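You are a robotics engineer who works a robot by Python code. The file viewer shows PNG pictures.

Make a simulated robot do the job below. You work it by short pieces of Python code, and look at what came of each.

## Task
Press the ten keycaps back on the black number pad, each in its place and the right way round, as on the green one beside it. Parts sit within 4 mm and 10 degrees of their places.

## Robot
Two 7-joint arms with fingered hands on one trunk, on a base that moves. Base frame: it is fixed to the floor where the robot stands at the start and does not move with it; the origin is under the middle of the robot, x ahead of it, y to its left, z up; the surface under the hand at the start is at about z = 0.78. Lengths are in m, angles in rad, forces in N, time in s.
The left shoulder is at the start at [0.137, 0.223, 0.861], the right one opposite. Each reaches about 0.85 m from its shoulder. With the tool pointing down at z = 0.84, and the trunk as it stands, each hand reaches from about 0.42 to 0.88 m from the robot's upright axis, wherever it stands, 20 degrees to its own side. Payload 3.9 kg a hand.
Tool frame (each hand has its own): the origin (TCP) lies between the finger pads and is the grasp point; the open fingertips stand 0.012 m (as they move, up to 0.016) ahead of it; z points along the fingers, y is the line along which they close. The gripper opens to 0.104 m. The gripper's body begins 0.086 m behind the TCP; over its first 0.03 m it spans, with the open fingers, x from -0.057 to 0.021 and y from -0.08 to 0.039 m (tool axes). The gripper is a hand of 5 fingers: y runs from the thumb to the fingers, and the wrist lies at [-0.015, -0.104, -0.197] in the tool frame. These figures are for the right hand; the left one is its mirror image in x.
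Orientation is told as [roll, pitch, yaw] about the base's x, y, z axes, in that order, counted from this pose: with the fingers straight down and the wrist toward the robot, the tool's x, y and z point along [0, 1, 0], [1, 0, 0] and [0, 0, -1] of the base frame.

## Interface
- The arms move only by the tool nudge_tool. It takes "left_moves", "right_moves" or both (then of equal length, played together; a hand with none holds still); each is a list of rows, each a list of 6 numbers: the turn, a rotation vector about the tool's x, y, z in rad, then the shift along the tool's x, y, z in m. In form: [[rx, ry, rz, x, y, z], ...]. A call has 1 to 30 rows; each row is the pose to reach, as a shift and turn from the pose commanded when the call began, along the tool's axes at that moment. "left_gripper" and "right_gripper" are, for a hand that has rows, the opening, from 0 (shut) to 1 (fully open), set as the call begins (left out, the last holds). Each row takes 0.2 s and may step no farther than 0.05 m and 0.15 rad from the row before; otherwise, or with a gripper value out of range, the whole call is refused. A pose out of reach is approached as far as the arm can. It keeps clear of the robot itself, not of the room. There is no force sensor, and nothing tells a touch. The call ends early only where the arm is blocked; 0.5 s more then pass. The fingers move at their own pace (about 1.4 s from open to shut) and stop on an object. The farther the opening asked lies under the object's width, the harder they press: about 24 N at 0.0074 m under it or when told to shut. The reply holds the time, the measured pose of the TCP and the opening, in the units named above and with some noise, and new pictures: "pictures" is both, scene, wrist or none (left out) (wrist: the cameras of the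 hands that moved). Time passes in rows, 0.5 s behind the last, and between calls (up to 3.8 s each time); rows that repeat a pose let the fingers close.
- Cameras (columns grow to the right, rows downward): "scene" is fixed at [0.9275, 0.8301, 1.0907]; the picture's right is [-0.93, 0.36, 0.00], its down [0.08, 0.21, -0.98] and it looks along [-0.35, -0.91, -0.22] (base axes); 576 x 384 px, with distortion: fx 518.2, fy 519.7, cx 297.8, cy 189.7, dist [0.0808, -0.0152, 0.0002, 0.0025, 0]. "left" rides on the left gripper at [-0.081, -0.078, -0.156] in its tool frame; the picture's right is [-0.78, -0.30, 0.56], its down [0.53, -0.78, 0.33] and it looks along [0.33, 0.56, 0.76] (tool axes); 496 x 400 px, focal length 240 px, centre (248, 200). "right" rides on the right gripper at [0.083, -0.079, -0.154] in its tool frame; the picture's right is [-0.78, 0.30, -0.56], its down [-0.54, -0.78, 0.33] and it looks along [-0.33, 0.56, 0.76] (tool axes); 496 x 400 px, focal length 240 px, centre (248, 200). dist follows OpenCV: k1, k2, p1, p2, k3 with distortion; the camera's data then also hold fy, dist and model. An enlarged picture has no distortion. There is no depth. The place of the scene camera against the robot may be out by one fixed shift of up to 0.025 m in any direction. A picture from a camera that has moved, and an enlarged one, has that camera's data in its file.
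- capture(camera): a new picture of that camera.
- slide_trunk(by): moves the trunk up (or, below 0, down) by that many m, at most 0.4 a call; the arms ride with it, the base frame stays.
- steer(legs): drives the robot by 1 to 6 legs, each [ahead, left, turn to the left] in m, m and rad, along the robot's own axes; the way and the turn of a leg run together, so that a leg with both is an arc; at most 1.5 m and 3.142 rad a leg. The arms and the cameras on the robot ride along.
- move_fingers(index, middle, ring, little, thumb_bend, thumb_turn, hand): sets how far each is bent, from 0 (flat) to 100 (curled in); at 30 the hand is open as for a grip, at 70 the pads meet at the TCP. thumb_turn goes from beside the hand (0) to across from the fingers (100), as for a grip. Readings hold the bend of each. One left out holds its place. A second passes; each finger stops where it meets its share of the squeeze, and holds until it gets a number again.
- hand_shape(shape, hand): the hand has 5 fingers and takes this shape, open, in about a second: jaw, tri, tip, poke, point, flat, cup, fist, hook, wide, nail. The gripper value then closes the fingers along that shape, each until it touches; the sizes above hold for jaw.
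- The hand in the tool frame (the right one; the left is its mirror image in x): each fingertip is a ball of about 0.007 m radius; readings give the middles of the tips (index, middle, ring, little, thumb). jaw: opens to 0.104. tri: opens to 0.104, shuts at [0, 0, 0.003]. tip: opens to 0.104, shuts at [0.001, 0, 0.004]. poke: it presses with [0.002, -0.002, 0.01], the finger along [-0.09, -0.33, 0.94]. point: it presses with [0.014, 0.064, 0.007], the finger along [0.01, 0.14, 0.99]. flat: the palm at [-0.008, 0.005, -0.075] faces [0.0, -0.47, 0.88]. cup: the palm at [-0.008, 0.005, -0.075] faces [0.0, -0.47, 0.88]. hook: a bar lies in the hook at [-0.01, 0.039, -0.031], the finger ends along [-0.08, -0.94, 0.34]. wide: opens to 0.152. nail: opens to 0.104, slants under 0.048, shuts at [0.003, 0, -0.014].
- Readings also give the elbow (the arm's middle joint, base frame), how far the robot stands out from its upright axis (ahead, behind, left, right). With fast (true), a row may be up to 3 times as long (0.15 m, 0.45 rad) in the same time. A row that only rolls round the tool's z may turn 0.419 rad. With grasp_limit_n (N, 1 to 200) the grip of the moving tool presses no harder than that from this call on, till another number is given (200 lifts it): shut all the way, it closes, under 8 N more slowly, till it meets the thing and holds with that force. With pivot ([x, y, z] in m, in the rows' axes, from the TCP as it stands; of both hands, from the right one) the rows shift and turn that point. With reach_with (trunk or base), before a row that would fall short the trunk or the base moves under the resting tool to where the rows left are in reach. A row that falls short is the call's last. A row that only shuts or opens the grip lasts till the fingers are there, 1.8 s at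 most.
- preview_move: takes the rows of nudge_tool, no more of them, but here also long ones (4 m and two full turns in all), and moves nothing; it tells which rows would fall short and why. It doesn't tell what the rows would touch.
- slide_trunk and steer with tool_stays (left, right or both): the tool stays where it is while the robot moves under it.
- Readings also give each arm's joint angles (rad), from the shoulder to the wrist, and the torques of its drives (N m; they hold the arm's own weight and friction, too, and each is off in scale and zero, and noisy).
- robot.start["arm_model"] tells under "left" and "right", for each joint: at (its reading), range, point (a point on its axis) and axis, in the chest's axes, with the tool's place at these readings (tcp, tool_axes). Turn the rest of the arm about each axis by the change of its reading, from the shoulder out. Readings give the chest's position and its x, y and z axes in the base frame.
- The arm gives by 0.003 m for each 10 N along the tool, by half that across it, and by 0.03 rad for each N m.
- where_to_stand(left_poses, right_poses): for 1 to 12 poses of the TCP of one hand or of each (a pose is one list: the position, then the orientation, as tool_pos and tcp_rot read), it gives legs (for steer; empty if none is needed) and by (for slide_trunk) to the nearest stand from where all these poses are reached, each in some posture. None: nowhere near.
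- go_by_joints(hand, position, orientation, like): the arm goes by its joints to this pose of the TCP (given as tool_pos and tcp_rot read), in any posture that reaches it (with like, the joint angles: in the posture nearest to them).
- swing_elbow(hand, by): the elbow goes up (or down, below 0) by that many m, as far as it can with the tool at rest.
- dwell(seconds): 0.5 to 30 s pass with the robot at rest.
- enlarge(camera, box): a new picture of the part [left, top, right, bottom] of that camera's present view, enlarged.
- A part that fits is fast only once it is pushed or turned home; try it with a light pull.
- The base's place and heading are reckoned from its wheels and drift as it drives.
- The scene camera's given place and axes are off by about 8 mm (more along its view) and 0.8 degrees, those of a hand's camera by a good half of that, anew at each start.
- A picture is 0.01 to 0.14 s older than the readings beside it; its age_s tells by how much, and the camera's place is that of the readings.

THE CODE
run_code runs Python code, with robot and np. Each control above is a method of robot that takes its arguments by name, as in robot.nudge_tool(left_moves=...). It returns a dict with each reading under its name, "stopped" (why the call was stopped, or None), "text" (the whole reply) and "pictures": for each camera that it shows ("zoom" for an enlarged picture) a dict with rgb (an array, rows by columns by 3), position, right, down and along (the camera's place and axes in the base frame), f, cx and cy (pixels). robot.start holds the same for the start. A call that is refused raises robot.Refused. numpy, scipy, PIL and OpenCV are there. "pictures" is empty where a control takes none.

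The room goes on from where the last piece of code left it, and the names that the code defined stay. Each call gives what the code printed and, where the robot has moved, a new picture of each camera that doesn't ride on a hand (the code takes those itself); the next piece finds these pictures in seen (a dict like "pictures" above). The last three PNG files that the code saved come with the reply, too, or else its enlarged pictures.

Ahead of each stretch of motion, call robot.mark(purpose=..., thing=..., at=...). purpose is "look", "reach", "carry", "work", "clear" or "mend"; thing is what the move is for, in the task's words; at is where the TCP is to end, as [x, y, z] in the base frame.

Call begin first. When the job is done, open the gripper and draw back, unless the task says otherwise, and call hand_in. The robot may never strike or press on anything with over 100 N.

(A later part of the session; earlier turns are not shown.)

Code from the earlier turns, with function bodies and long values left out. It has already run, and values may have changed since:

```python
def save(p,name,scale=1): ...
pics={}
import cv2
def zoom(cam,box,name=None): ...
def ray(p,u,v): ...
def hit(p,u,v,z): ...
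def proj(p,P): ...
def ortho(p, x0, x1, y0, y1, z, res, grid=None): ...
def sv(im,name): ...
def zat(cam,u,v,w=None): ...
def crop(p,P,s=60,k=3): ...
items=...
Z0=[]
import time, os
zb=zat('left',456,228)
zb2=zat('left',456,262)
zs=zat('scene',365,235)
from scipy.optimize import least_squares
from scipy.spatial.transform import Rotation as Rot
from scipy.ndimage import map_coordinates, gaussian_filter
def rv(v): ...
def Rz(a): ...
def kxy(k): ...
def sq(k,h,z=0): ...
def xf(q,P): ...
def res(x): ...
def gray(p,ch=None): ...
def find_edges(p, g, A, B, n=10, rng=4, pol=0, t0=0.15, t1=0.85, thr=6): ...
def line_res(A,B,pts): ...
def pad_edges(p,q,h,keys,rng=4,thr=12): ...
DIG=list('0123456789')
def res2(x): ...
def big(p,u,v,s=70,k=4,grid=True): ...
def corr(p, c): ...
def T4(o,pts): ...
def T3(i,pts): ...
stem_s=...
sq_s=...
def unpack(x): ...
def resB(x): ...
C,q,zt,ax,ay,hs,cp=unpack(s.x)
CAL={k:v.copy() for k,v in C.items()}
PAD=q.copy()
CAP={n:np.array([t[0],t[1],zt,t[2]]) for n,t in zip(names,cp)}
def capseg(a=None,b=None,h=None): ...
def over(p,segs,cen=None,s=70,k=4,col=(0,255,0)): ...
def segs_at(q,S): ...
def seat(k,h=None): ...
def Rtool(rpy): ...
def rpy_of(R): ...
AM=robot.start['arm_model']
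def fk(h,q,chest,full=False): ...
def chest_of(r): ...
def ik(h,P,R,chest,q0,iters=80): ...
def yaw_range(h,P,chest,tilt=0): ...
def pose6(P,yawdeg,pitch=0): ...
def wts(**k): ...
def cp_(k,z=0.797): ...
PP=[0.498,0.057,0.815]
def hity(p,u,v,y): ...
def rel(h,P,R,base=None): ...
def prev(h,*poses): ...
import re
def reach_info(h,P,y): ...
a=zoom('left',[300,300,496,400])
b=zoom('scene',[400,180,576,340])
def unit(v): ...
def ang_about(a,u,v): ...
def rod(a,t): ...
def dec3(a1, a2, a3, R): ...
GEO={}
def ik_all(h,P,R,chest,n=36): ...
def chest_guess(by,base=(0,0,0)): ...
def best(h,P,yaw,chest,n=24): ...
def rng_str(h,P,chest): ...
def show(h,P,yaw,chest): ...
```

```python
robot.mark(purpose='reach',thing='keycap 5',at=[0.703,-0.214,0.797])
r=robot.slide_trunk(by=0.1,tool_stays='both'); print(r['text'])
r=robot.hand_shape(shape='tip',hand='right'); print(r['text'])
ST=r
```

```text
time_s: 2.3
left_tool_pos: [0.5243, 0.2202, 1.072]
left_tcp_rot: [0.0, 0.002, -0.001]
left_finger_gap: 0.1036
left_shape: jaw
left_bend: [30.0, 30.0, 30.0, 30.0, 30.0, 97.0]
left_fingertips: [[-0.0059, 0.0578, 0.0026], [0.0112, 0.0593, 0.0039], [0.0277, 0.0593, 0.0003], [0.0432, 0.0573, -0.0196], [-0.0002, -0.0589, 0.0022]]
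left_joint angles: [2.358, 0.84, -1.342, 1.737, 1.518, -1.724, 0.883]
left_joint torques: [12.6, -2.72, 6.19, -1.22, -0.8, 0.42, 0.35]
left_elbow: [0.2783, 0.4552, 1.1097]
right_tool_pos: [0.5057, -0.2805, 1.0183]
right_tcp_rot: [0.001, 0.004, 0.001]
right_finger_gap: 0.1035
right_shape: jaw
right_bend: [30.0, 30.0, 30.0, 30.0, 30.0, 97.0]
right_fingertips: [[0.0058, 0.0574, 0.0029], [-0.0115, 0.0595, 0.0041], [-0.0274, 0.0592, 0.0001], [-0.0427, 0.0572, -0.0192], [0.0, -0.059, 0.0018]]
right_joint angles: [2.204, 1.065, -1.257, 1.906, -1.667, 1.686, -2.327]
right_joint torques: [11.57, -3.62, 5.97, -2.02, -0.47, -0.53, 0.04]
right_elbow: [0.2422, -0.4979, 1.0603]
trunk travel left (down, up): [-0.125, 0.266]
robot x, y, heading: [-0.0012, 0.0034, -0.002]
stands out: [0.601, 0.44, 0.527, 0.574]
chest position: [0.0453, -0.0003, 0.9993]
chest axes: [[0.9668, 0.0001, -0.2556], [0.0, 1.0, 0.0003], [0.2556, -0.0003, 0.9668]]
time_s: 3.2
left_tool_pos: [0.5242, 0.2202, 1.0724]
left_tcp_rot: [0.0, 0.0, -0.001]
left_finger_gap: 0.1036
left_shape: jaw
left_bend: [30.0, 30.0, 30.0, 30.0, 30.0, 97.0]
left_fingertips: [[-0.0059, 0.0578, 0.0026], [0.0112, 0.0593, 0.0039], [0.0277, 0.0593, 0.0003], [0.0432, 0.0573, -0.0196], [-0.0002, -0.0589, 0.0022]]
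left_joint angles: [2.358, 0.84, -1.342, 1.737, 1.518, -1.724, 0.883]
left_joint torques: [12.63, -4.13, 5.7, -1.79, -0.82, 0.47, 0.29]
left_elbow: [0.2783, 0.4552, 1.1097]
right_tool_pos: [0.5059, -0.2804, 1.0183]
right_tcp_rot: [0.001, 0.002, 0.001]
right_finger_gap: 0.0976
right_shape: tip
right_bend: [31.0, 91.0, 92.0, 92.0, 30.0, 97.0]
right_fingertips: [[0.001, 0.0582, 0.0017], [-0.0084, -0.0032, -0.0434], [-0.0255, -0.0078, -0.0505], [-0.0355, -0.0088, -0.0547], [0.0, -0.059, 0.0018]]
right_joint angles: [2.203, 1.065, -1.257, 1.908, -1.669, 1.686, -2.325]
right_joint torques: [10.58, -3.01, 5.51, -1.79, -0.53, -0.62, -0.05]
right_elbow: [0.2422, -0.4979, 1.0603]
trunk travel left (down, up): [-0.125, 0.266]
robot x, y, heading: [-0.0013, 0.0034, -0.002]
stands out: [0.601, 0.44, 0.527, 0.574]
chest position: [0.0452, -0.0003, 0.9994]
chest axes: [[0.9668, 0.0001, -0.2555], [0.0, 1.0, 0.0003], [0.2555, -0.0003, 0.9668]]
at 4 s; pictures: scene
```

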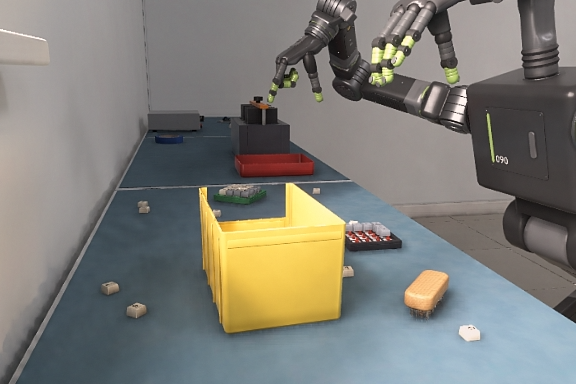

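```python
CHA=chest_of(ST)
def sols(h,P,yaw,chest,br=-1,n=72,R=None):
    sg=1 if h=='left' else -1
    return [s for s in ik_all(h,P,Rtool([0,0,np.radians(yaw)]) if R is None else R,chest,n) if s[0][5]*br>0 and s[1][2]>0.88 and sg*(chest[1].T@(s[1]-chest[0]))[1]>0.15 and s[0][2]<0.6]
q0=np.array(ST['right_joint angles'])
Pt=[0.703,-0.214,0.88]
S=sols('right',Pt,-24.5,CHA)
for s_ in S[::2]: print(s_[0].round(2),s_[1].round(2),round(s_[2],2))
qb=min(S,key=lambda s:np.linalg.norm((s[0]-q0)[:4]))[0]; print(qb)
P0,_=fk('right',q0,CHA); P1,_=fk('right',qb,CHA)
for t in np.linspace(0,1,11):
    P,R=fk('right',q0+(qb-q0)*t,CHA); d=unit(P1-P0); e=P-P0; print(round(t,1),P,R[:,2].round(2),round(np.linalg.norm(e-d*np.clip(d@e,0,np.linalg.norm(P1-P0))),3))
for y in (-9,81):
    b=max(sols('right',PP,y,CHA),key=lambda s:s[2]); print(y,b)
```

```text
[ 2.5   0.28 -2.57  1.28  1.83 -0.87  1.25] [ 0.34 -0.3   1.17] -0.01
[ 2.43  0.36 -2.41  1.28  1.68 -0.97  1.27] [ 0.34 -0.32  1.16] 0.16
[ 2.36  0.42 -2.24  1.28  1.54 -1.08  1.28] [ 0.35 -0.34  1.13] 0.33
[ 2.26  0.48 -2.05  1.28  1.4  -1.19  1.26] [ 0.36 -0.36  1.11] 0.51
[ 2.16  0.52 -1.86  1.28  1.27 -1.29  1.24] [ 0.36 -0.37  1.08] 0.71
[ 2.04  0.53 -1.66  1.28  1.15 -1.4   1.2 ] [ 0.37 -0.37  1.05] 0.61
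[ 1.93  0.53 -1.46  1.28  1.02 -1.49  1.15] [ 0.37 -0.37  1.02] 0.52
[ 1.81  0.51 -1.26  1.28  0.88 -1.58  1.08] [ 0.38 -0.37  0.99] 0.43
[ 1.71  0.47 -1.07  1.28  0.74 -1.66  1.01] [ 0.38 -0.36  0.96] 0.35
[ 1.62  0.42 -0.88  1.28  0.59 -1.72  0.92] [ 0.38 -0.34  0.94] 0.28
[ 1.54  0.35 -0.71  1.28  0.44 -1.78  0.83] [ 0.38 -0.32  0.92] 0.23
[ 1.48  0.27 -0.55  1.28  0.28 -1.81  0.73] [ 0.39 -0.3   0.9 ] 0.19
[ 1.43  0.18 -0.4   1.28  0.11 -1.83  0.62] [ 0.39 -0.27  0.88] 0.17
[ 1.9271  0.5337 -1.4572  1.2767  1.0152 -1.4902  1.1475]
0.0 [ 0.5021 -0.2801  1.0216] [ 0. -0. -1.] 0.0
0.1 [ 0.5109 -0.1732  1.0408] [-0.08  0.52 -0.85] 0.106
0.2 [ 0.5148 -0.0927  1.0984] [-0.17  0.9  -0.4 ] 0.202
0.3 [ 0.5365 -0.0558  1.175 ] [-0.11  0.98  0.19] 0.274
0.4 [ 0.5862 -0.0638  1.2387] [0.16 0.74 0.65] 0.318
0.5 [ 0.6566 -0.1031  1.2613] [0.55 0.32 0.77] 0.334
0.6 [ 0.7271 -0.1532  1.2307] [ 0.86 -0.1   0.5 ] 0.319
0.7 [ 0.7752 -0.1954  1.1548] [ 0.94 -0.34 -0.03] 0.27
0.8 [ 0.7869 -0.2194  1.0553] [ 0.75 -0.36 -0.56] 0.192
0.9 [ 0.7602 -0.2237  0.9571] [ 0.38 -0.22 -0.9 ] 0.097
1.0 [ 0.703 -0.214  0.88 ] [ 0.  0. -1.] 0.0
-9 (array([ 2.118 ,  0.1012, -1.7866,  1.8104,  1.1902, -1.5147,  1.9012]), array([ 0.3958, -0.2368,  1.08  ]), np.float64(0.49244502072521534), np.float64(0.4208776971201461))
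81 (array([ 1.9011,  0.399 , -1.598 ,  1.6755,  1.7439, -0.9271, -0.1732]), array([ 0.3894, -0.3319,  1.0124]), np.float64(0.8004057985248179), np.float64(0.45158355556901986))
at 4 s; pictures: none, as the robot has not moved
```

```python
def swing(h,qa,qb,chest):
    P0,_=fk(h,qa,chest); P1,_=fk(h,qb,chest); L=np.linalg.norm(P1-P0); d=unit(P1-P0); mx=0; zmin=9; tl=0
    for t in np.linspace(0,1,13):
        P,R=fk(h,qa+(qb-qa)*t,chest); e=P-P0; mx=max(mx,np.linalg.norm(e-d*np.clip(d@e,0,L))); zmin=min(zmin,P[2]); tl=max(tl,np.degrees(np.arccos(np.clip(-R[2,2],-1,1))))
    return round(mx,3),round(zmin,3),round(tl)
def cmp(lab,Pa,ya,Pb,yb):
    A=[s for s in sols('right',Pa,ya,CHA,+1) if s[2]>0.15]; B=[s for s in sols('right',Pb,yb,CHA,-1) if s[2]>0.15]
    if not A or not B: print(lab,'none',len(A),len(B)); return
    a=max(A,key=lambda s:s[2]); o=sorted([(swing('right',a[0],b[0],CHA),i) for i,b in enumerate(B)])[0]
    print(lab,a[0].round(2),a[1].round(2),'->',B[o[1]][0].round(2),B[o[1]][1].round(2),o[0])
cmp('5->pad81',[.703,-.214,.86],-24.5,[.5,.05,.88],81)
cmp('mid30->pad81',[.6,-.1,.86],25,[.5,.05,.87],81)
cmp('pad-9->3',[.5,.05,.87],-9,[.74,-.073,.86],35)
cmp('pad-9->1',[.5,.05,.87],-9,[.418,-.337,.86],67)
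cmp('pad-9->5',[.5,.05,.87],-9,[.703,-.214,.86],-24.5)
for lab,P,y in[('1',[.418,-.337,.87],67),('6',[.465,-.045,.87],43),('3',[.74,-.073,.87],35),('5',[.703,-.214,.87],-24.5)]:
    B=[s for s in sols('right',P,y,CHA,-1) if s[2]>0.15]
    o=sorted([(swing('right',q0,b[0],CHA),i) for i,b in enumerate(B)])[0]; print('start->',lab,B[o[1]][0].round(2),B[o[1]][1].round(2),o[0])
```

```text
5->pad81 [ 2.12  0.52 -1.86  1.29 -1.9   1.28 -1.88] [ 0.36 -0.37  1.07] -> [ 2.51  0.25 -2.22  1.64  2.67 -0.61 -0.66] [ 0.34 -0.29  1.18] (np.float64(0.241), np.float64(0.857), 113)
mid30->pad81 [ 2.27  0.62 -1.96  1.72 -1.66  0.88 -2.39] [ 0.33 -0.4   1.1 ] -> [ 2.49  0.25 -2.23  1.65  2.66 -0.58 -0.66] [ 0.34 -0.29  1.18] (np.float64(0.201), np.float64(0.86), 110)
pad-9->3 [ 2.28  0.12 -1.79  1.8  -1.79  1.47 -1.3 ] [ 0.38 -0.24  1.13] -> [ 2.22  0.16 -2.33  0.84  2.48 -0.74 -0.24] [ 0.39 -0.26  1.1 ] (np.float64(0.223), np.float64(0.844), 100)
pad-9->1 [ 2.28  0.12 -1.79  1.8  -1.79  1.47 -1.3 ] [ 0.38 -0.24  1.13] -> [ 0.19  2.12 -0.12  1.96  2.68 -0.87 -1.22] [ 0.11 -0.5   1.16] (np.float64(0.241), np.float64(0.844), 139)
pad-9->5 [ 2.28  0.12 -1.79  1.8  -1.79  1.47 -1.3 ] [ 0.38 -0.24  1.13] -> [ 2.4   0.36 -2.41  1.29  1.63 -0.95  1.31] [ 0.35 -0.33  1.15] (np.float64(0.189), np.float64(0.849), 85)
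start-> 1 [ 0.22  1.92  0.03  1.95  2.42 -1.02 -0.98] [ 0.1  -0.53  1.1 ] (np.float64(0.202), np.float64(0.87), 151)
start-> 6 [ 2.76  0.45 -2.39  2.13  1.68 -0.44  0.8 ] [ 0.27 -0.35  1.22] (np.float64(0.27), np.float64(0.87), 108)
start-> 3 [ 2.23  0.16 -2.34  0.83  2.49 -0.76 -0.24] [ 0.39 -0.26  1.11] (np.float64(0.284), np.float64(0.87), 130)
start-> 5 [ 2.42  0.36 -2.41  1.29  1.65 -0.96  1.29] [ 0.35 -0.33  1.15] (np.float64(0.297), np.float64(0.87), 115)
at 4 s; pictures: none, as the robot has not moved
```

```python
def brief(r,hs=('left','right')):
    print('t',r['time_s'],'stopped',r['stopped'])
    for h in hs:
        print(h,np.array(r[h+'_tool_pos']),np.degrees(r[h+'_tcp_rot']).round(1),'gap',r[h+'_finger_gap'],'idx',r[h+'_fingertips'][0],'th',r[h+'_fingertips'][4]); print('   q',r[h+'_joint angles'],'E',r[h+'_elbow'],'tau',r[h+'_joint torques'])
    ex=[l for l in r['text'].split('\n') if not re.match(r'(time_s|left_|right_|trunk travel|robot x|stands out|chest )',l)]
    if ex: print(ex)
try:
    r=robot.go_by_joints(hand='right',position=[0.703,-0.214,0.89],orientation=[0,0,float(np.radians(-24.5))],like=[2.16,0.52,-1.86,1.28,1.27,-1.29,1.24])
    ST=r; brief(r)
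except robot.Refused as e: print('REF',e)
```

```text
t 11.3 stopped None
left [0.5241 0.2208 1.0725] [ 0.   0.  -0.1] gap 0.1036 idx [-0.0059, 0.0578, 0.0026] th [-0.0002, -0.0589, 0.0022]
   q [2.33, 0.843, -1.335, 1.747, 1.506, -1.719, 0.888] E [0.2791, 0.4552, 1.1151] tau [12.35, -3.82, 6.05, -1.5, -0.86, 0.49, 0.3]
right [ 0.7041 -0.2144  0.8883] [ -0.1  -0.2 -24.5] gap 0.0976 idx [0.001, 0.0582, 0.0017] th [-0.0004, -0.0605, 0.0021]
   q [2.115, 0.532, -1.777, 1.286, 1.225, -1.342, 1.223] E [0.3599, -0.3698, 1.0761] tau [18.5, -0.22, 6.41, -1.33, -0.6, 0.2, -0.02]
at 12 s; pictures: scene
```

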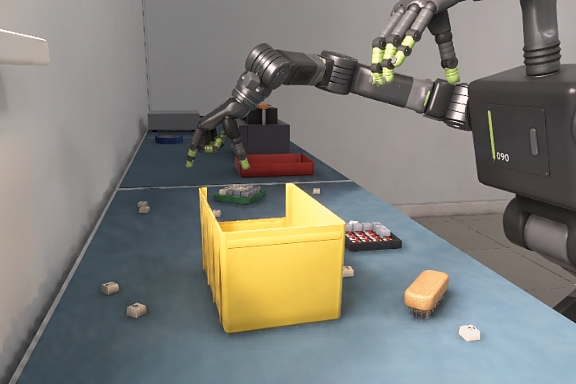

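```python
def cap_pic(cam):
    return robot.capture(camera=cam)['pictures'][cam]
def zoomP(cam,P,full=None,w=None):
    full=full or cap_pic(cam)
    u,v=proj(corr(full,CAL[cam]),P); return zat(cam,u,v,w)
f1=cap_pic('right'); save(f1,'a.png',2)
z5=zoomP('right',CAP['5'][:3],f1)
sv(over(corr(z5,CAL['right']),segs_at(CAP['5'],capseg()),s=130,k=3),'b.png')
```

```text
at 15 s; pictures: a.png, b.png
```

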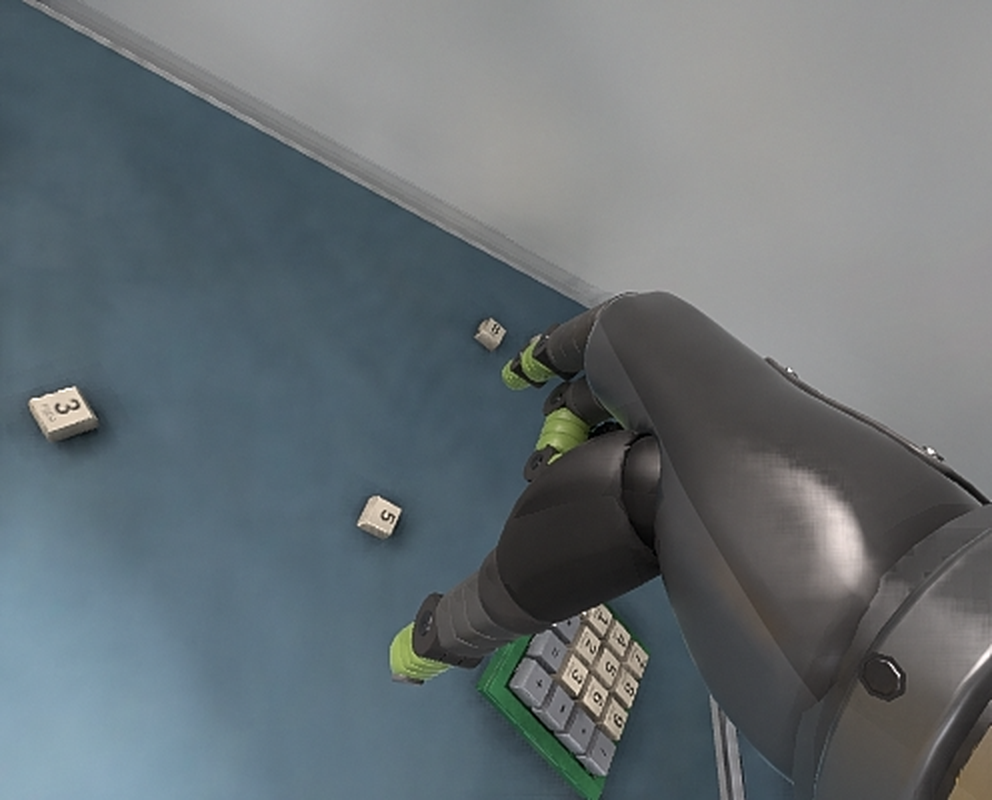

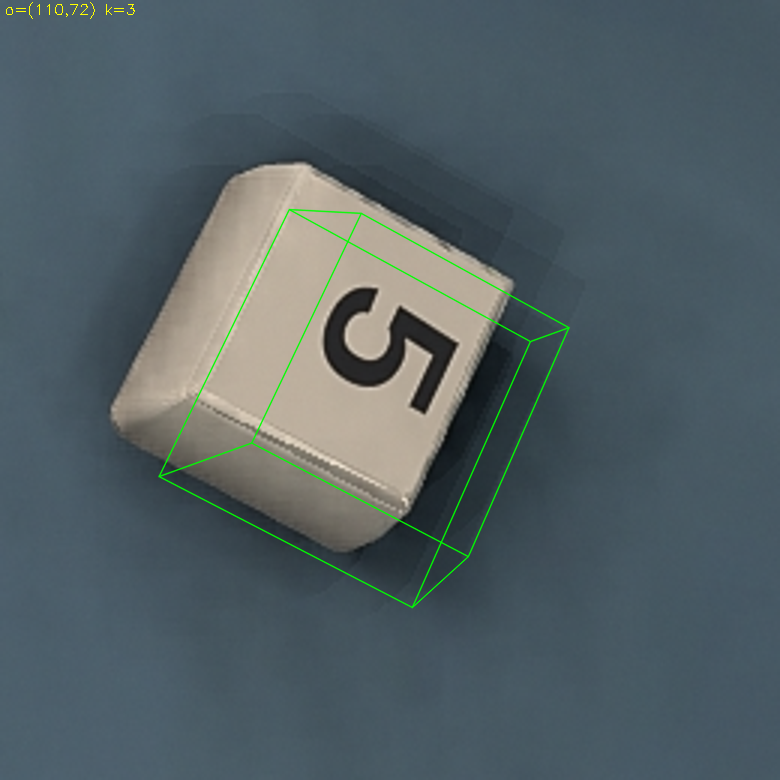

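```python
def cap_R(q): return Rz(q[3])@(rv([q[4],q[5],0]) if len(q)>4 else np.eye(3))
def ring(hw,rad,z,n=4):
    o=[]
    for (a,b),a0 in zip([(1,1),(-1,1),(-1,-1),(1,-1)],[0,90,180,270]):
        for t in np.radians(a0+np.linspace(0,90,n)): o.append([a*(hw-rad)+rad*np.cos(t),b*(hw-rad)+rad*np.sin(t),z])
    return np.array(o)
SHAPE=np.array([7.3,7.8,0.6,8.6,9.0,9.8,1.6,0.6])  # top hw, shoulder hw, shoulder depth, mid hw, base hw, height, base radius, top radius
def cap_pts(S=None):
    S=(SHAPE if S is None else S)*1e-3
    return np.vstack([ring(S[0],S[7],0),ring(S[1],S[7]*1.3,-S[2]),ring(S[3],(S[6]+S[7])/2,-S[5]/2),ring(S[4],S[6],-S[5])])
def hull_uv(p,q,S=None):
    uv=proj(p,xf(q,cap_pts(S))); idx=cv2.convexHull(uv.astype(np.float32),returnPoints=False)[:,0]; return uv[idx]
def hull_dist(H,pts):
    A=H; B=np.roll(H,-1,0); d=B-A; L=np.linalg.norm(d,axis=1); ok=L>1e-6; A=A[ok]; d=d[ok]/L[ok,None]
    n=np.c_[d[:,1],-d[:,0]]; n*=np.sign(((A-H.mean(0))*n).sum(1))[:,None]
    return ((pts[:,None]-A[None])*n[None]).sum(2).max(1)
def beige(p):
    im=p['rgb'].astype(float); R,G,B=im[...,0],im[...,1],im[...,2]
    return ((R-B>2)&(R>70)&(R>=G-1)&(B>0.6*R))|((R>170)&(R>=B-2)&(B>0.6*R))
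def sil_pts(p,q,rng=4,n=80,S=None,thr=8):
    H=hull_uv(p,q,S); g=gray(p,[1,0,0]); im=p['rgb'].astype(float); Hc=np.vstack([H,H[:1]]); L=np.r_[0,np.cumsum(np.linalg.norm(np.diff(Hc,axis=0),axis=1))]; out=[]
    ss=np.arange(-rng,rng+.01,.25); Hh,W=g.shape
    for t in np.linspace(0,L[-1],n,endpoint=False):
        f=lambda t:np.array([np.interp(t%L[-1],L,Hc[:,0]),np.interp(t%L[-1],L,Hc[:,1])])
        c=f(t); d=unit(f(t+2)-f(t-2)); nr=np.array([d[1],-d[0]]); nr*=np.sign(nr@(c-H.mean(0)))
        if not(rng+4<c[0]<W-rng-4 and rng+4<c[1]<Hh-rng-4): continue
        pr=np.mean([map_coordinates(g,[c[1]+o*d[1]+ss*nr[1]-.5,c[0]+o*d[0]+ss*nr[0]-.5],order=1) for o in(-1,0,1)],0)
        gr=-np.gradient(gaussian_filter(pr,2,mode='nearest'),.25); i=np.argmax(gr)
        if i<2 or i>len(ss)-3 or gr[i]<thr: continue
        e=c+ss[i]*nr; a=(e-2.5*nr).astype(int); b=(e+3*nr).astype(int); ci=im[a[1],a[0]]; co=im[b[1],b[0]]
        if ci[0]<ci[1]-3 or ci[2]<0.6*ci[0]: continue   # inside must be beige
        if co[1]>co[2]+12 or (co[0]>co[2]+25): continue  # outside not finger green / yellow / red
        out.append(e)
    return np.array(out).reshape(-1,2)
def blob_init(p,q):
    m=cv2.morphologyEx(beige(p).astype(np.uint8),cv2.MORPH_CLOSE,np.ones((5,5))); n,lab,st,cen=cv2.connectedComponentsWithStats(m)
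    H=hull_uv(p,q); ar=cv2.contourArea(H.astype(np.float32)); c=H.mean(0)
    cand=[i for i in range(1,n) if st[i,4]>0.35*ar]
    if not cand: return q
    i=min(cand,key=lambda i:np.linalg.norm(cen[i]-c)); hh=cv2.convexHull(np.argwhere(lab==i)[:,::-1].astype(np.float32)+.5); M=cv2.moments(hh); M0=cv2.moments(H.astype(np.float32))
    d=np.array([M['m10']/M['m00']-M0['m10']/M0['m00'],M['m01']/M['m00']-M0['m01']/M0['m00']]); uv=proj(p,q[:3])+d
    q=q.copy(); q[:3]=hit(p,*uv,q[2]); return q
def fit_sil(p,q,init=True,rngs=(8,4,3)):
    q=np.array(q,float)
    if init: q=blob_init(p,q)
    for rg in rngs:
        pts=sil_pts(p,q,rg)
        def f(x): qq=q.copy(); qq[[0,1,3]]=x; return hull_dist(hull_uv(p,qq),pts)
        s=least_squares(f,q[[0,1,3]],x_scale=[.001,.001,.05],diff_step=None,loss='soft_l1',f_scale=.5); q[[0,1,3]]=s.x
    return q,pts,np.sqrt(np.mean(np.minimum(s.fun**2,4)))
def over2(p,q,pts=None,s=90,k=3):
    cen=proj(p,q[:3]-[0,0,.003]); u,v=int(cen[0]),int(cen[1]); a=big(p,u,v,s,k)
    tr=lambda X:(((X-[u-s,v-s])*k-.5)*16).astype(np.int32)
    cv2.polylines(a,[tr(hull_uv(p,q)),tr(proj(p,xf(q,cap_pts()[:16])))],True,(0,255,0),1,cv2.LINE_AA,4)
    if pts is not None:
        for e in tr(pts): cv2.circle(a,tuple(e.tolist()),24,(255,0,0),-1,cv2.LINE_AA,4)
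    return a
def sheet(T,name,cols=3):
    T=list(T)
    while len(T)%cols: T.append(np.zeros_like(T[0]))
    sv(np.vstack([np.hstack(T[i:i+cols]) for i in range(0,len(T),cols)]),name)
OBS=[]  # cap silhouettes: dict(k,cam,stop,p,pts)
def add_cap(k,cam,stop,p,init=True,q=None):
    pc=corr(p,CAL[cam]); q,pts,e=fit_sil(pc,CAP[k] if q is None else q,init); print(k,cam,q[:3],np.degrees(q[3]).round(1),len(pts),round(e,2))
    OBS.append(dict(k=k,cam=cam,stop=stop,p=p,pts=pts,q=q)); return over2(pc,q,pts,s=90,k=2)
T=[]
for k,i in[('3',0),('4',1),('3',3),('5',4),('8',5),('2',6),('1',7),('7',8),('9',9),('0',10)]: T.append(add_cap(k,items[i][0],0,Z0[i]))
T.append(add_cap('7','left',0,Z0[2],False)); T.append(add_cap('4','scene',0,Z0[11],False)); T.append(add_cap('1','scene',0,Z0[14]))
T.append(add_cap('5','right',1,z5))
for k in '38': T.append(add_cap(k,'right',1,zoomP('right',CAP[k][:3],f1)))
sheet(T,'a.png',4)
zt1=zat('right',208,328); zi1=zat('right',260,186); zsf=zat('scene',192,158); zst=zat('scene',244,160)
sv(np.hstack([zt1['rgb'],zi1['rgb']]),'b.png'); sv(np.hstack([zsf['rgb'],zst['rgb']]),'c.png')
```

```text
3 left [ 0.7403 -0.0734  0.7946] -55.4 78 0.41
4 left [0.589  0.173  0.7946] -102.3 78 0.37
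3 right [ 0.74   -0.0733  0.7946] -56.1 79 0.59
5 right [ 0.7032 -0.2143  0.7946] -115.4 79 0.31
8 right [ 0.8412 -0.2949  0.7946] -28.7 79 0.36
2 right [ 0.8408 -0.3432  0.7946] -117.2 80 0.33
1 right [ 0.4181 -0.3375  0.7946] 66.2 80 0.47
7 scene [0.9235 0.1128 0.7946] 29.0 80 0.6
9 scene [0.8954 0.1962 0.7946] -52.5 80 0.48
0 scene [0.5395 0.3877 0.7946] 173.3 80 0.54
7 left [0.9238 0.1136 0.7946] 29.0 38 0.18
4 scene [0.589  0.1725 0.7946] -102.3 54 0.49
1 scene [ 0.4185 -0.3364  0.7946] 66.7 80 0.47
5 right [ 0.7058 -0.2105  0.7946] -115.2 80 0.24
3 right [ 0.7432 -0.0699  0.7946] -55.7 80 0.55
8 right [ 0.8427 -0.2909  0.7946] -28.4 80 0.41
at 21 s; pictures: a.png, b.png, c.png
```

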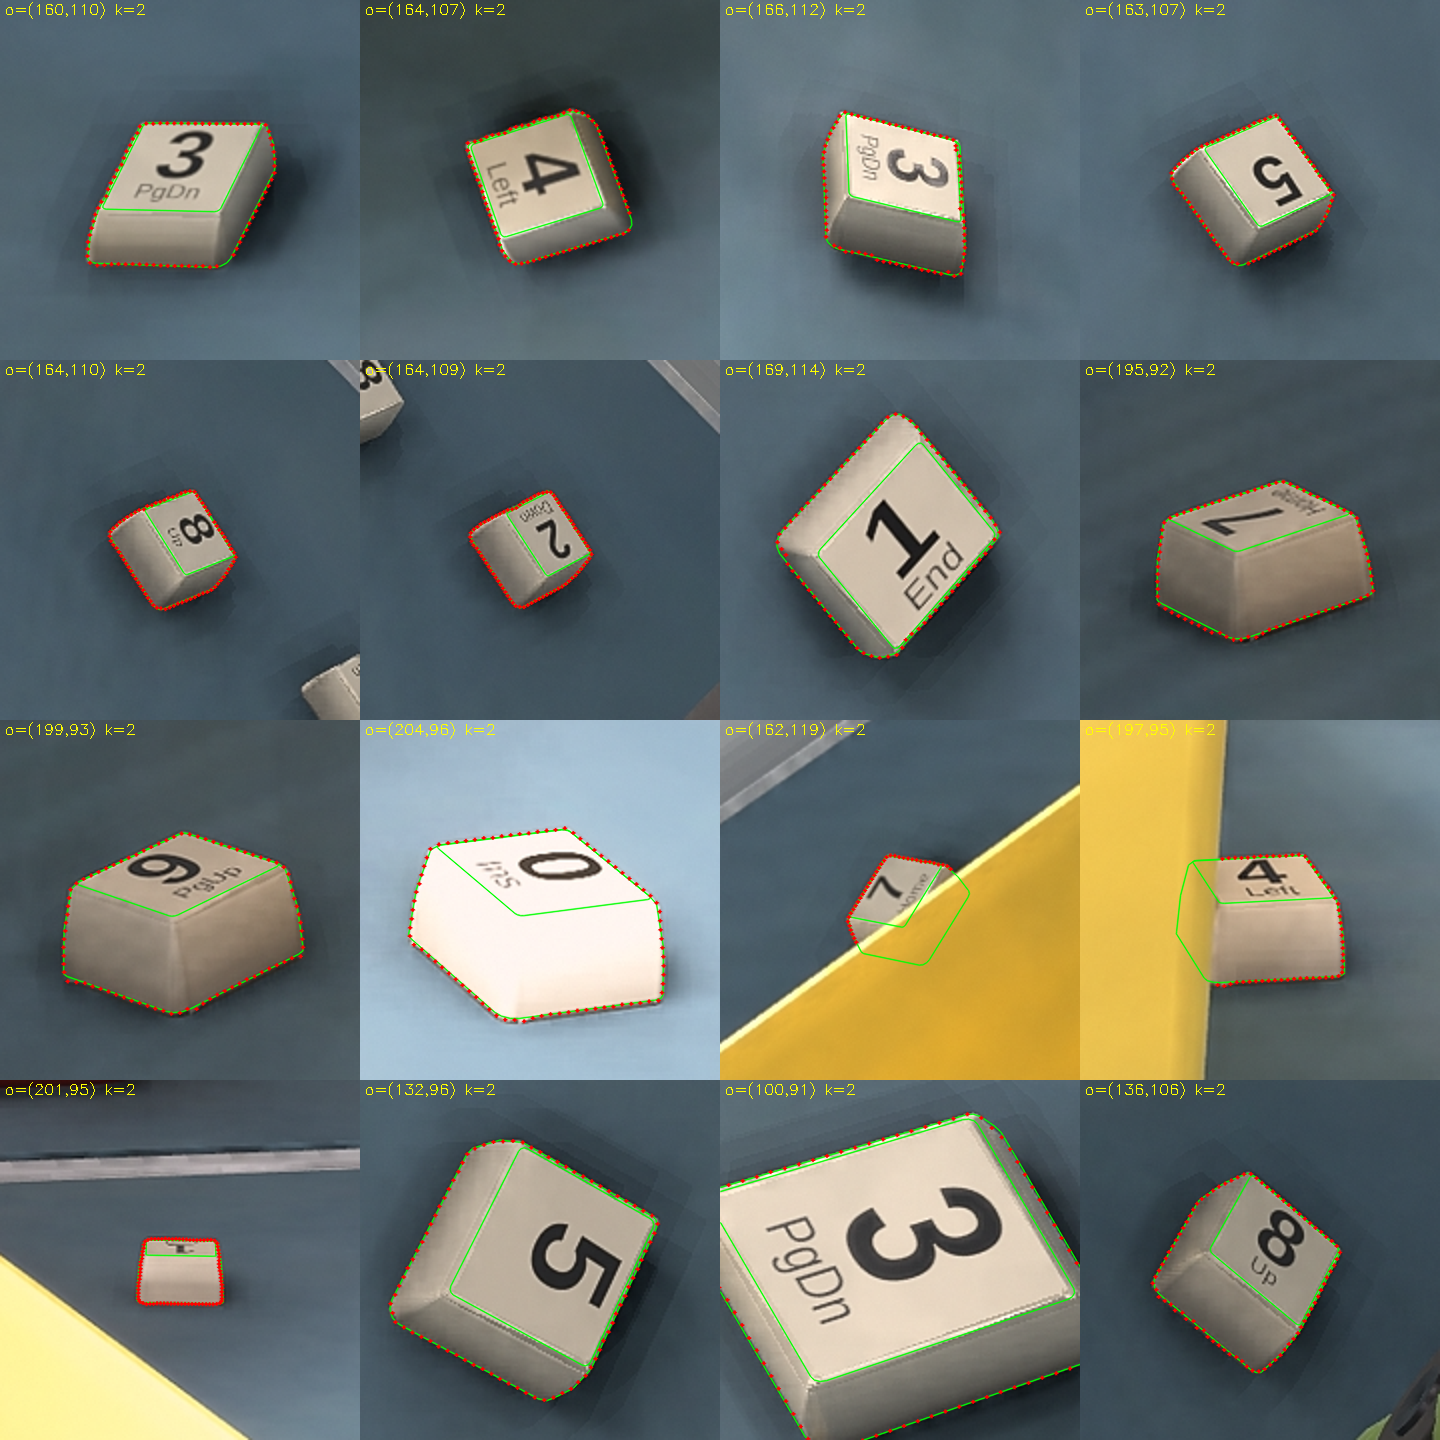

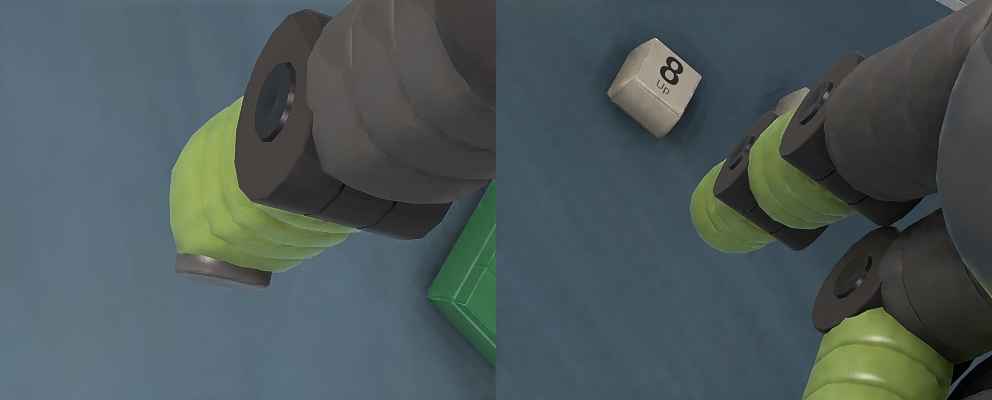

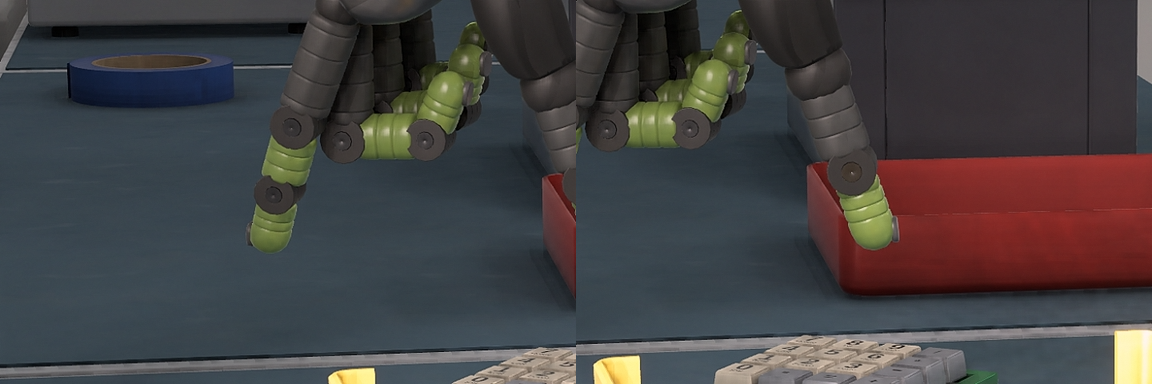

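```python
def camM(p):
    M=np.array([p['right'],p['down'],p['along']]).T; U,_,Vt=np.linalg.svd(M); return U@Vt
MOUNT={}
for h in('left','right'):
    Rr=Rtool(robot.start[h+'_tcp_rot']); MOUNT[h]=(Rr.T@(pics[h]['position']-robot.start[h+'_tool_pos']),Rr.T@camM(pics[h])); print(MOUNT[h][0])
def tool_of(h,p):
    R=camM(p)@MOUNT[h][1].T; return p['position']-R@MOUNT[h][0],R
def green(p):
    im=p['rgb'].astype(float); return (im[...,1]-im[...,2])/(im.sum(2)/3+30)*100
def fit_tip(p,C,ax,r=0.0072,span=80,rng=14):
    # C predicted ball centre, ax finger direction; returns pixel of the ball centre
    g=green(p); C=np.array(C,float); ss=np.arange(-rng,rng+.01,.25)
    for it in range(3):
        v=unit(C-p['position']); a=unit(ax-v*(v@ax)); b=np.cross(v,a); pts=[]; c=proj(p,C)
        for t in np.radians(np.linspace(-span,span,41)):
            e=proj(p,C+r*(a*np.cos(t)+b*np.sin(t))); nr=unit(e-c)
            pr=map_coordinates(g,[e[1]+ss*nr[1]-.5,e[0]+ss*nr[0]-.5],order=1,mode='nearest'); gr=-np.gradient(gaussian_filter(pr,3,mode='nearest'),.25); i=np.argmax(gr)
            if gr[i]>5 and 2<i<len(ss)-3: pts.append(e+ss[i]*nr)
        pts=np.array(pts); D=np.array([ray(p,*u)[1] for u in pts]); dist=np.linalg.norm(C-p['position'])
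        def f(x):
            cc=C+a*x[0]+b*x[1]-p['position']; return np.r_[(np.linalg.norm(np.cross(D,cc),axis=1)-x[2])*1e3,(x[2]-0.0072)*1e3*1.0]
        s=least_squares(f,[0,0,r],x_scale=.001,loss='cauchy',f_scale=.15); C=C+a*s.x[0]+b*s.x[1]; r=s.x[2]
        rng=max(4,rng//2); ss=np.arange(-rng,rng+.01,.25)
    return proj(p,C),r,pts,C
def over_tip(p,C,r,pts,s=90,k=2):
    c=proj(p,C); u,v=int(c[0]),int(c[1]); im=big(p,u,v,s,k); tr=lambda X:(((X-[u-s,v-s])*k-.5)*16).astype(np.int32)
    vv=unit(C-p['position']); a=unit(np.cross(vv,[0,0,1.])); b=np.cross(vv,a); t=np.linspace(0,2*np.pi,40)[:,None]
    cv2.polylines(im,[tr(proj(p,C+r*(a*np.cos(t)+b*np.sin(t))))],True,(255,0,255),1,cv2.LINE_AA,4)
    for e in tr(pts): cv2.circle(im,tuple(e.tolist()),20,(255,0,0),-1,cv2.LINE_AA,4)
    return im
TIPS=[]
def add_tip(h,cam,stop,p,hp,tip,keep=True,ax=(0,0,1.),**kw):
    P,R=tool_of(h,hp); pc=corr(p,CAL[cam]); C0=P+R@np.array(tip); uv,r,pts,C=fit_tip(pc,C0,R@unit(ax),**kw)
    print(h,cam,'r',round(r*1e3,2),'off(tool mm)',(R.T@(C-C0)*1e3).round(1),len(pts))
    if keep: TIPS.append(dict(h=h,cam=cam,stop=stop,p=p,hp=hp,tip=np.array(tip),uv=uv))
    return over_tip(pc,C,r,pts)
ft=ST['right_fingertips']
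T=[add_tip('right','right',1,zt1,f1,ft[4],rng=30),add_tip('right','right',1,zi1,f1,ft[0],rng=30),add_tip('right','scene',1,zsf,f1,ft[0]),add_tip('right','scene',1,zst,f1,ft[4])]
sheet(T,'a.png',4)
print(tool_of('right',f1)[0],ST['right_tool_pos'])
```

```text
[-0.0823 -0.075  -0.1557]
[ 0.0832 -0.0798 -0.1553]
right right r 7.33 off(tool mm) [ 3.1 -2.2  1.8] 35
right right r 6.94 off(tool mm) [1.3 0.  0.6] 41
Traceback (most recent call last):
  File "code24", line 39, in <module>
    T=[add_tip('right','right',1,zt1,f1,ft[4],rng=30),add_tip('right','right',1,zi1,f1,ft[0],rng=30),add_tip('right','scene',1,zsf,f1,ft[0]),add_tip('right','scene',1,zst,f1,ft[4])]
                                                                                                     ~~~~~~~^^^^^^^^^^^^^^^^^^^^^^^^^^^^^^^^
  File "code24", line 34, in add_tip
    P,R=tool_of(h,hp); pc=corr(p,CAL[cam]); C0=P+R@np.array(tip); uv,r,pts,C=fit_tip(pc,C0,R@unit(ax),**kw)
                                                                             ~~~~~~~^^^^^^^^^^^^^^^^^^^^^^^
  File "code24", line 23, in fit_tip
    s=least_squares(f,[0,0,r],x_scale=.001,loss='cauchy',f_scale=.15); C=C+a*s.x[0]+b*s.x[1]; r=s.x[2]
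  File "code24", line 22, in f
    cc=C+a*x[0]+b*x[1]-p['position']; return np.r_[(np.linalg.norm(np.cross(D,cc),axis=1)-x[2])*1e3,(x[2]-0.0072)*1e3*1.0]
                                                                   ~~~~~~~~^^^^^^
ValueError: incompatible dimensions for cross product
(dimension must be 2 or 3)
at 21 s; pictures: none, as the robot has not moved
```

```python
ft=ST['right_fingertips']
P,R=tool_of('right',f1); print(P,np.degrees(rpy_of(R)),ST['right_tool_pos'],np.degrees(ST['right_tcp_rot']))
for i in range(3):
    for h in('left','right'):
        p=cap_pic(h); Rr=Rtool(ST[h+'_tcp_rot']); print(h,p['position'],Rr.T@(p['position']-ST[h+'_tool_pos']))
for p,t in((zsf,ft[0]),(zst,ft[4])): print(proj(corr(p,CAL['scene']),P+R@np.array(t)))
```

```text
[ 0.7037 -0.2145  0.8877] [  0.1114  -0.1972 -24.4435] [0.7041, -0.2144, 0.8883] [ -0.0573  -0.1719 -24.4653]
left [0.4474 0.1395 1.2286] [-0.0814 -0.0766 -0.1561]
right [ 0.6649 -0.1057  1.0428] [ 0.0826 -0.0802 -0.1548]
left [0.4474 0.1395 1.2286] [-0.0814 -0.0766 -0.1561]
right [ 0.6649 -0.1057  1.0428] [ 0.0826 -0.0802 -0.1548]
left [0.4474 0.1395 1.2286] [-0.0814 -0.0766 -0.1561]
right [ 0.6649 -0.1057  1.0428] [ 0.0826 -0.0802 -0.1548]
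[253.1448 249.1782]
[284.1435 245.6184]
at 25 s; pictures: none, as the robot has not moved
```

```python
def add_tip(h,cam,stop,p,hp,tip,keep=True,ax=(0,0,1.),uv0=None,**kw):
    P,R=tool_true(h,hp); pc=corr(p,CAL[cam]); C0=P+R@np.array(tip); C=C0
    if uv0 is not None: o,d=ray(pc,*uv0); C=o+d*np.linalg.norm(C0-o)
    uv,r,pts,C=fit_tip(pc,C,R@unit(ax),**kw)
    print(h,cam,'r',round(r*1e3,2),'off(tool mm)',(R.T@(C-C0)*1e3).round(1),len(pts))
    if keep: TIPS.append(dict(h=h,cam=cam,stop=stop,p=p,hp=hp,tip=np.array(tip),uv=uv))
    return over_tip(pc,C,r,pts)
MOUNT['left']=(np.array([-0.0813,-0.0772,-0.156]),MOUNT['left'][1]); MOUNT['right']=(np.array([0.0829,-0.0797,-0.1547]),MOUNT['right'][1])
DM={'left':np.zeros(6),'right':np.zeros(6)}
def tool_true(h,p,dm=None):
    dm=DM[h] if dm is None else dm
    P,R=tool_of(h,p); return P+R@dm[:3],R@rv(dm[3:])
TIPS.clear()
T=[add_tip('right','right',1,zt1,f1,ft[4],rng=30),add_tip('right','right',1,zi1,f1,ft[0],rng=30),add_tip('right','scene',1,zsf,f1,ft[0],uv0=(271,231)),add_tip('right','scene',1,zst,f1,ft[4],uv0=(296,229))]
sheet(T,'a.png',4)
PADOBS=[]
def pad_obs(p,cam,stop,keys,q=None,rngs=(6,3),store=True):
    pc=corr(p,CAL[cam]); x=np.r_[PAD if q is None else q,0,0][:6]
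    for rg in rngs:
        E=pad_edges(pc,x,0.007,keys,rg)
        def f(x):
            o=[x[4:6]/0.05]
            for k,i,pts in E:
                uv=proj(pc,xf(x,sq(k,0.007))); o.append(line_res(uv[i],uv[(i+1)%4],pts))
            return np.concatenate(o)
        s=least_squares(f,x,x_scale=[.001]*3+[.01]*3,loss='cauchy',f_scale=0.3); x=s.x
    good=[k for k in keys if sum(e[0]==k for e in E)>=3]
    Pm=np.array([kxy(k) for k in good]); ob=dict(cam=cam,stop=stop,p=p,P=Pm,uv=proj(pc,xf(x,Pm)),x=x)
    print('pad',cam,x[:3],np.degrees(x[3:]).round(2),good,np.median(np.abs(s.fun)).round(2))
    if store: PADOBS.append(ob)
    return x,E
pad_obs(zb,'left',0,DIG); pad_obs(zb2,'left',0,DIG)
def bundle(verbose=True,sp=0.0005,sr=0.0012):
    global PAD,ZT
    ks=sorted({o['k'] for o in OBS}); stops=sorted({(o['cam'],o['stop']) for o in OBS+PADOBS if o['cam']!='scene'}|{(o['h'],o['stop']) for o in TIPS if o['cam']=='scene'})
    for o in OBS:
        if 'uv' not in o:
            pc=corr(o['p'],o.get('cal',CAL[o['cam']])); o['uv']=proj(pc,xf(o['q'],[[0,0,0],[.007,0,0],[-.007,0,0],[0,.007,0],[0,-.007,0]]))
    def un(x):
        return dict(left=x[0:6],right=x[6:12],scene=x[12:18]),dict(left=x[18:24],right=x[24:30]),x[30:34],x[34],x[35:35+3*len(ks)].reshape(-1,3),dict(zip(stops,x[35+3*len(ks):].reshape(-1,6)))
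    def f(x,lab=False):
        C,D,q,zt,cp,N=un(x); o=[]
        for c in('left','right'): o+=[('pr',C[c][:3]/0.003),('pr',C[c][3:]/0.005),('pr',D[c][:3]/0.001),('pr',D[c][3:]/0.002)]
        o+=[('pr',C['scene'][:3]/0.015),('pr',C['scene'][3:]/0.01)]
        for k,n in N.items(): o.append((f'N{k}',n/np.r_[[sp]*3,[sr]*3]))
        def cam(ob): return corr(ob['p'],C[ob['cam']]+(N[(ob['cam'],ob['stop'])] if ob['cam']!='scene' else 0))
        for ob in PADOBS: o.append((f"pad{ob['cam']}{ob['stop']}",(proj(cam(ob),xf(q,ob['P']))-ob['uv']).ravel()/0.35))
        ps=corr(zs,C['scene'])
        o.append(('stems',(proj(ps,xf(q,np.array([kxy(k)+[0,0,.0076] for k in stem_s])))-np.array(list(stem_s.values()))/2).ravel()/1.))
        o.append(('sq',(proj(ps,xf(q,np.array([sq(k,0.007)[i] for k,i,uv in sq_s])))-np.array([s_[2] for s_ in sq_s])/2).ravel()/1.))
        for ob in OBS:
            t=cp[ks.index(ob['k'])]; uv=proj(cam(ob),xf(np.array([t[0],t[1],zt,t[2]]),[[0,0,0],[.007,0,0],[-.007,0,0],[0,.007,0],[0,-.007,0]]))
            e=uv-ob['uv']; o.append((f"cap{ob['k']}{ob['cam']}{ob['stop']}",np.r_[e[0]/0.6,(e[1]-e[2])/2,(e[3]-e[4])/2]))
        for ob in TIPS:
            h=ob['h']; hp=ob['hp'] if ob['cam']!='scene' else corr(ob['hp'],N[(h,ob['stop'])])
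            P,R=tool_true(h,hp,D[h]); pc=corr(ob['p'],C[ob['cam']]); X=P+R@ob['tip']
            sg=0.00035*pc['f']/((X-pc['position'])@pc['along'])
            o.append((f"tip{h}{ob['cam']}{ob['stop']}",(proj(pc,X)-ob['uv'])/sg))
        return o if lab else np.concatenate([a for _,a in o])
    x0=np.r_[CAL['left'],CAL['right'],CAL['scene'],DM['left'],DM['right'],PAD,ZT,np.array([CAP[k][[0,1,3]] for k in ks]).ravel(),np.zeros(6*len(stops))]
    s=least_squares(f,x0,x_scale=0.001,loss='soft_l1',f_scale=2,max_nfev=25)
    C,D,q,zt,cp,N=un(s.x); sd=np.sqrt(np.diag(np.linalg.inv(s.jac.T@s.jac)))
    for c in C: CAL[c]=C[c].copy()
    for c in D: DM[c]=D[c].copy()
    PAD=q.copy(); ZT=zt; NOISE.clear(); NOISE.update(N)
    for k in CAP: CAP[k][2]=zt
    for k,t in zip(ks,cp): CAP[k]=np.array([t[0],t[1],zt,t[2]])
    if verbose:
        for i,c in enumerate(C): print(c,(C[c]*1e3).round(1),'+-',(sd[6*i:6*i+6]*1e3).round(1))
        print('DM',{c:(D[c]*1e3).round(1) for c in D}); print('PAD',q,(sd[30:34]*1e3).round(1),'ZT',round(zt,4),round(sd[34]*1e3,2),'cost',round(s.cost,1),len(s.fun))
        print('big:',[(l,a.round(1)) for l,a in f(s.x,True) if np.abs(a).max()>2])
ZT=zt; NOISE={}
t0=time.time(); bundle(); print(time.time()-t0); print(CAP['5'])
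```

```text
right right r 7.32 off(tool mm) [ 3.  -2.1  1.7] 35
right right r 6.93 off(tool mm) [ 1.1 -0.2  0.7] 41
right scene r 6.75 off(tool mm) [-2.4 -5.5 -4.7] 41
right scene r 7.29 off(tool mm) [-1.7 -4.2 -5.5] 41
pad left [0.4983 0.0573 0.7966] [-8.87 -0.02  0.1 ] ['1', '2', '3', '4', '5', '6', '7', '8', '9'] 0.09
pad left [0.4982 0.0573 0.7966] [-8.87 -0.04  0.01] ['0', '1', '2', '3', '4', '5', '6', '7'] 0.1
left [-1.2  3.3  1.2  0.4 -2.6  8.8] +- [1.8 2.3 1.9 2.8 2.9 3.9]
right [ 6.3  2.1  1.8  3.8  4.4 -6.9] +- [1.5 1.6 1.6 3.1 3.4 3.3]
scene [ -0.9   6.5  -4.4  -3.4   5.9 -11. ] +- [4.  2.3 2.8 1.3 3.3 1.6]
DM {'left': array([ 0.,  0., -0.,  0.,  0., -0.]), 'right': array([ 0.9, -2.7, -2.2,  0. ,  0. ,  0.3])}
PAD [ 0.4978  0.0576  0.7958 -0.1544] [1.9 1.7 1.7 3.4] ZT 0.7934 1.66 cost 63.9 230
big: [('pr', array([2.1, 0.7, 0.6])), ('pr', array([ 0.9, -2.7, -2.2])), ("N('right', 1)", array([ 3.4,  3.5, -1.6, -0.3,  0.6, -0.9])), ('sq', array([ 0.6,  0.1, -0.1,  0.4, -2.3, -0.8,  0. ,  0.4, -1.5, -0.9,  0.1,  0.5, -1.6, -1. ,  0.6,  0.3, -1.4, -0.6,  0.7,  0.2, -1.4, -0.3,  0.3,  0.4])), ('cap0scene0', array([ 1.2, -0.3, -1.9, -1.2, -2.4,  0.4])), ('cap4scene0', array([ 0.1,  3. ,  0. , -0. ,  0.1, -0. ])), ('tiprightright1', array([4.2, 2.4])), ('tiprightscene1', array([-2.5,  0.4])), ('tiprightscene1', array([0.7, 2.8]))]
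12.913342237472534
[ 0.7029 -0.2147  0.7934 -1.9983]
at 25 s; pictures: a.png
```

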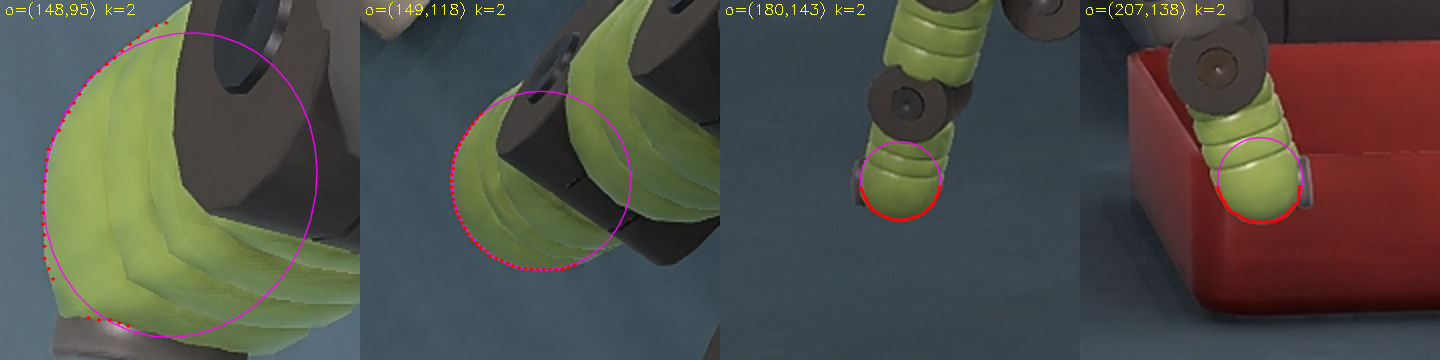

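```python
TIPS[:]=[t for t in TIPS if not(t['cam']!='scene' and t['tip'][1]<0)]
OBS[:]=[o for o in OBS if not(o['k']=='4' and o['cam']=='scene')]
bundle(sp=0.002,sr=0.003); print(CAP['5']); print({k:(v*1e3).round(1) for k,v in NOISE.items()})
def in_tool(h,p,X,stop=None):
    # world point (true frame of the fit) -> tool frame at that stop
    hp=corr(p,NOISE[(h,stop)]) if stop is not None else p
    P,R=tool_true(h,hp); return R.T@(np.array(X)-P)
print(in_tool('right',f1,CAP['5'][:3],1))
```

```text
left [-0.2  2.2  3.4  1.8 -2.3  3. ] +- [2.3 2.4 2.5 3.5 3.6 4.2]
right [ 7.   0.7  5.4  4.7  0.8 -3.7] +- [1.3 1.2 1.4 3.9 3.9 3.9]
scene [-5.4 10.3 -5.7 -1.7  6.6 -9.8] +- [4.5 2.7 3.2 1.6 3.9 2.5]
DM {'left': array([ 0.,  0.,  0., -0., -0.,  0.]), 'right': array([ 0.3, -0.3, -0.4,  1. , -0. , -0. ])}
PAD [ 0.5016  0.0568  0.7933 -0.1519] [1.9 2.1 1.9 4.1] ZT 0.7914 1.84 cost 21.8 222
big: [('pr', array([2.3, 0.2, 1.8]))]
[ 0.7071 -0.2154  0.7914 -2.0108]
{('left', 0): array([-0.1,  0.9,  1.4,  0.6, -0.8,  1. ]), ('right', 0): array([ 0.4, -0.1,  0.2,  0.8, -0.9,  0.2]), ('right', 1): array([ 1.5,  0.2, -0.8, -1. ,  0. , -2.5])}
[0.001  0.0041 0.0987]
at 25 s; pictures: none, as the robot has not moved
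```

```python
from scipy.spatial.transform import Slerp
from scipy.interpolate import PchipInterpolator
def meas(h): return np.array(ST[h+'_tool_pos']),Rtool(ST[h+'_tcp_rot'])
def path_rows(way,vmax=0.045,wmax=0.14,nmin=2,n=None):
    # way: list of 6-vectors [rotvec, shift] relative to the start; smooth rounded path with eased ends
    W=np.vstack([np.zeros(6),way]); seg=np.maximum(np.linalg.norm(np.diff(W[:,3:],axis=0),axis=1)/vmax,np.linalg.norm(np.diff(W[:,:3],axis=0),axis=1)/wmax)
    seg=np.maximum(seg,1e-3); seg=seg+0.35*(len(seg)>1); u=np.r_[0,np.cumsum(seg)]
    F=PchipInterpolator(u,W) if len(W)>2 else (lambda t:np.outer(np.asarray(t)/u[-1],W[1]))
    def make(n):
        k=np.arange(n)+.5; e=min(2.5,n/2); v=np.minimum(1,np.minimum(k,n-k)/e); t=np.cumsum(v)/v.sum()*u[-1]; return F(t)
    def ok(Rw):
        A=np.vstack([np.zeros(6),Rw]); dr=(Rot.from_rotvec(A[:-1,:3]).inv()*Rot.from_rotvec(A[1:,:3])).magnitude()
        return np.linalg.norm(np.diff(A[:,3:],axis=0),axis=1).max()<=vmax*1.08 and dr.max()<=wmax*1.05
    m=max(nmin,n or 0,int(u[-1]))
    while not ok(make(m)): m+=1
    return make(m)
def do(rows,grip=None,hs=None,**kw):
    global ST
    a={}
    for h,rw in rows.items():
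        a[h+'_moves']=[list(map(float,x)) for x in rw]
        if grip and grip.get(h) is not None: a[h+'_gripper']=float(grip[h])
    r=robot.nudge_tool(**a,**kw); ST=r; brief(r,hs or tuple(rows)); return r
def shift(h,d,rz=0,grip=None,vmax=0.02,nmin=2,hold=0,**kw):
    rw=path_rows([np.r_[0,0,rz,d]],vmax=vmax,nmin=nmin); rw=np.vstack([rw]+[rw[-1:]]*hold)
    return do({h:rw},{h:grip},**kw)
robot.mark(purpose='reach',thing='keycap 5',at=[0.706,-0.214,0.79])
r=shift('right',[0.0005,0.003,0.0987-0.028],grip=0.36,vmax=0.02,nmin=6,pictures='wrist')
p=r['pictures']['right']; Rr=Rtool(r['right_tcp_rot']); print(Rr.T@(p['position']-r['right_tool_pos']),p['age_s'])
```

```text
t 27.2 stopped None
right [ 0.7049 -0.2137  0.8195] [ -0.1   0.1 -24.5] gap 0.0348 idx [-0.0002, 0.0228, 0.0047] th [-0.0003, -0.0259, 0.0023]
   q [2.019, 0.539, -1.833, 1.319, 1.148, -1.246, 1.314] E [0.3646, -0.3767, 1.0467] tau [17.94, -1.05, 5.98, -1.61, -0.69, 0.2, 0.01]
["right joints allow a turn about the tool's z of: [1.222, -1.745]"]
[ 0.0833 -0.0785 -0.1544] 0.038
at 27 s; pictures: scene
```

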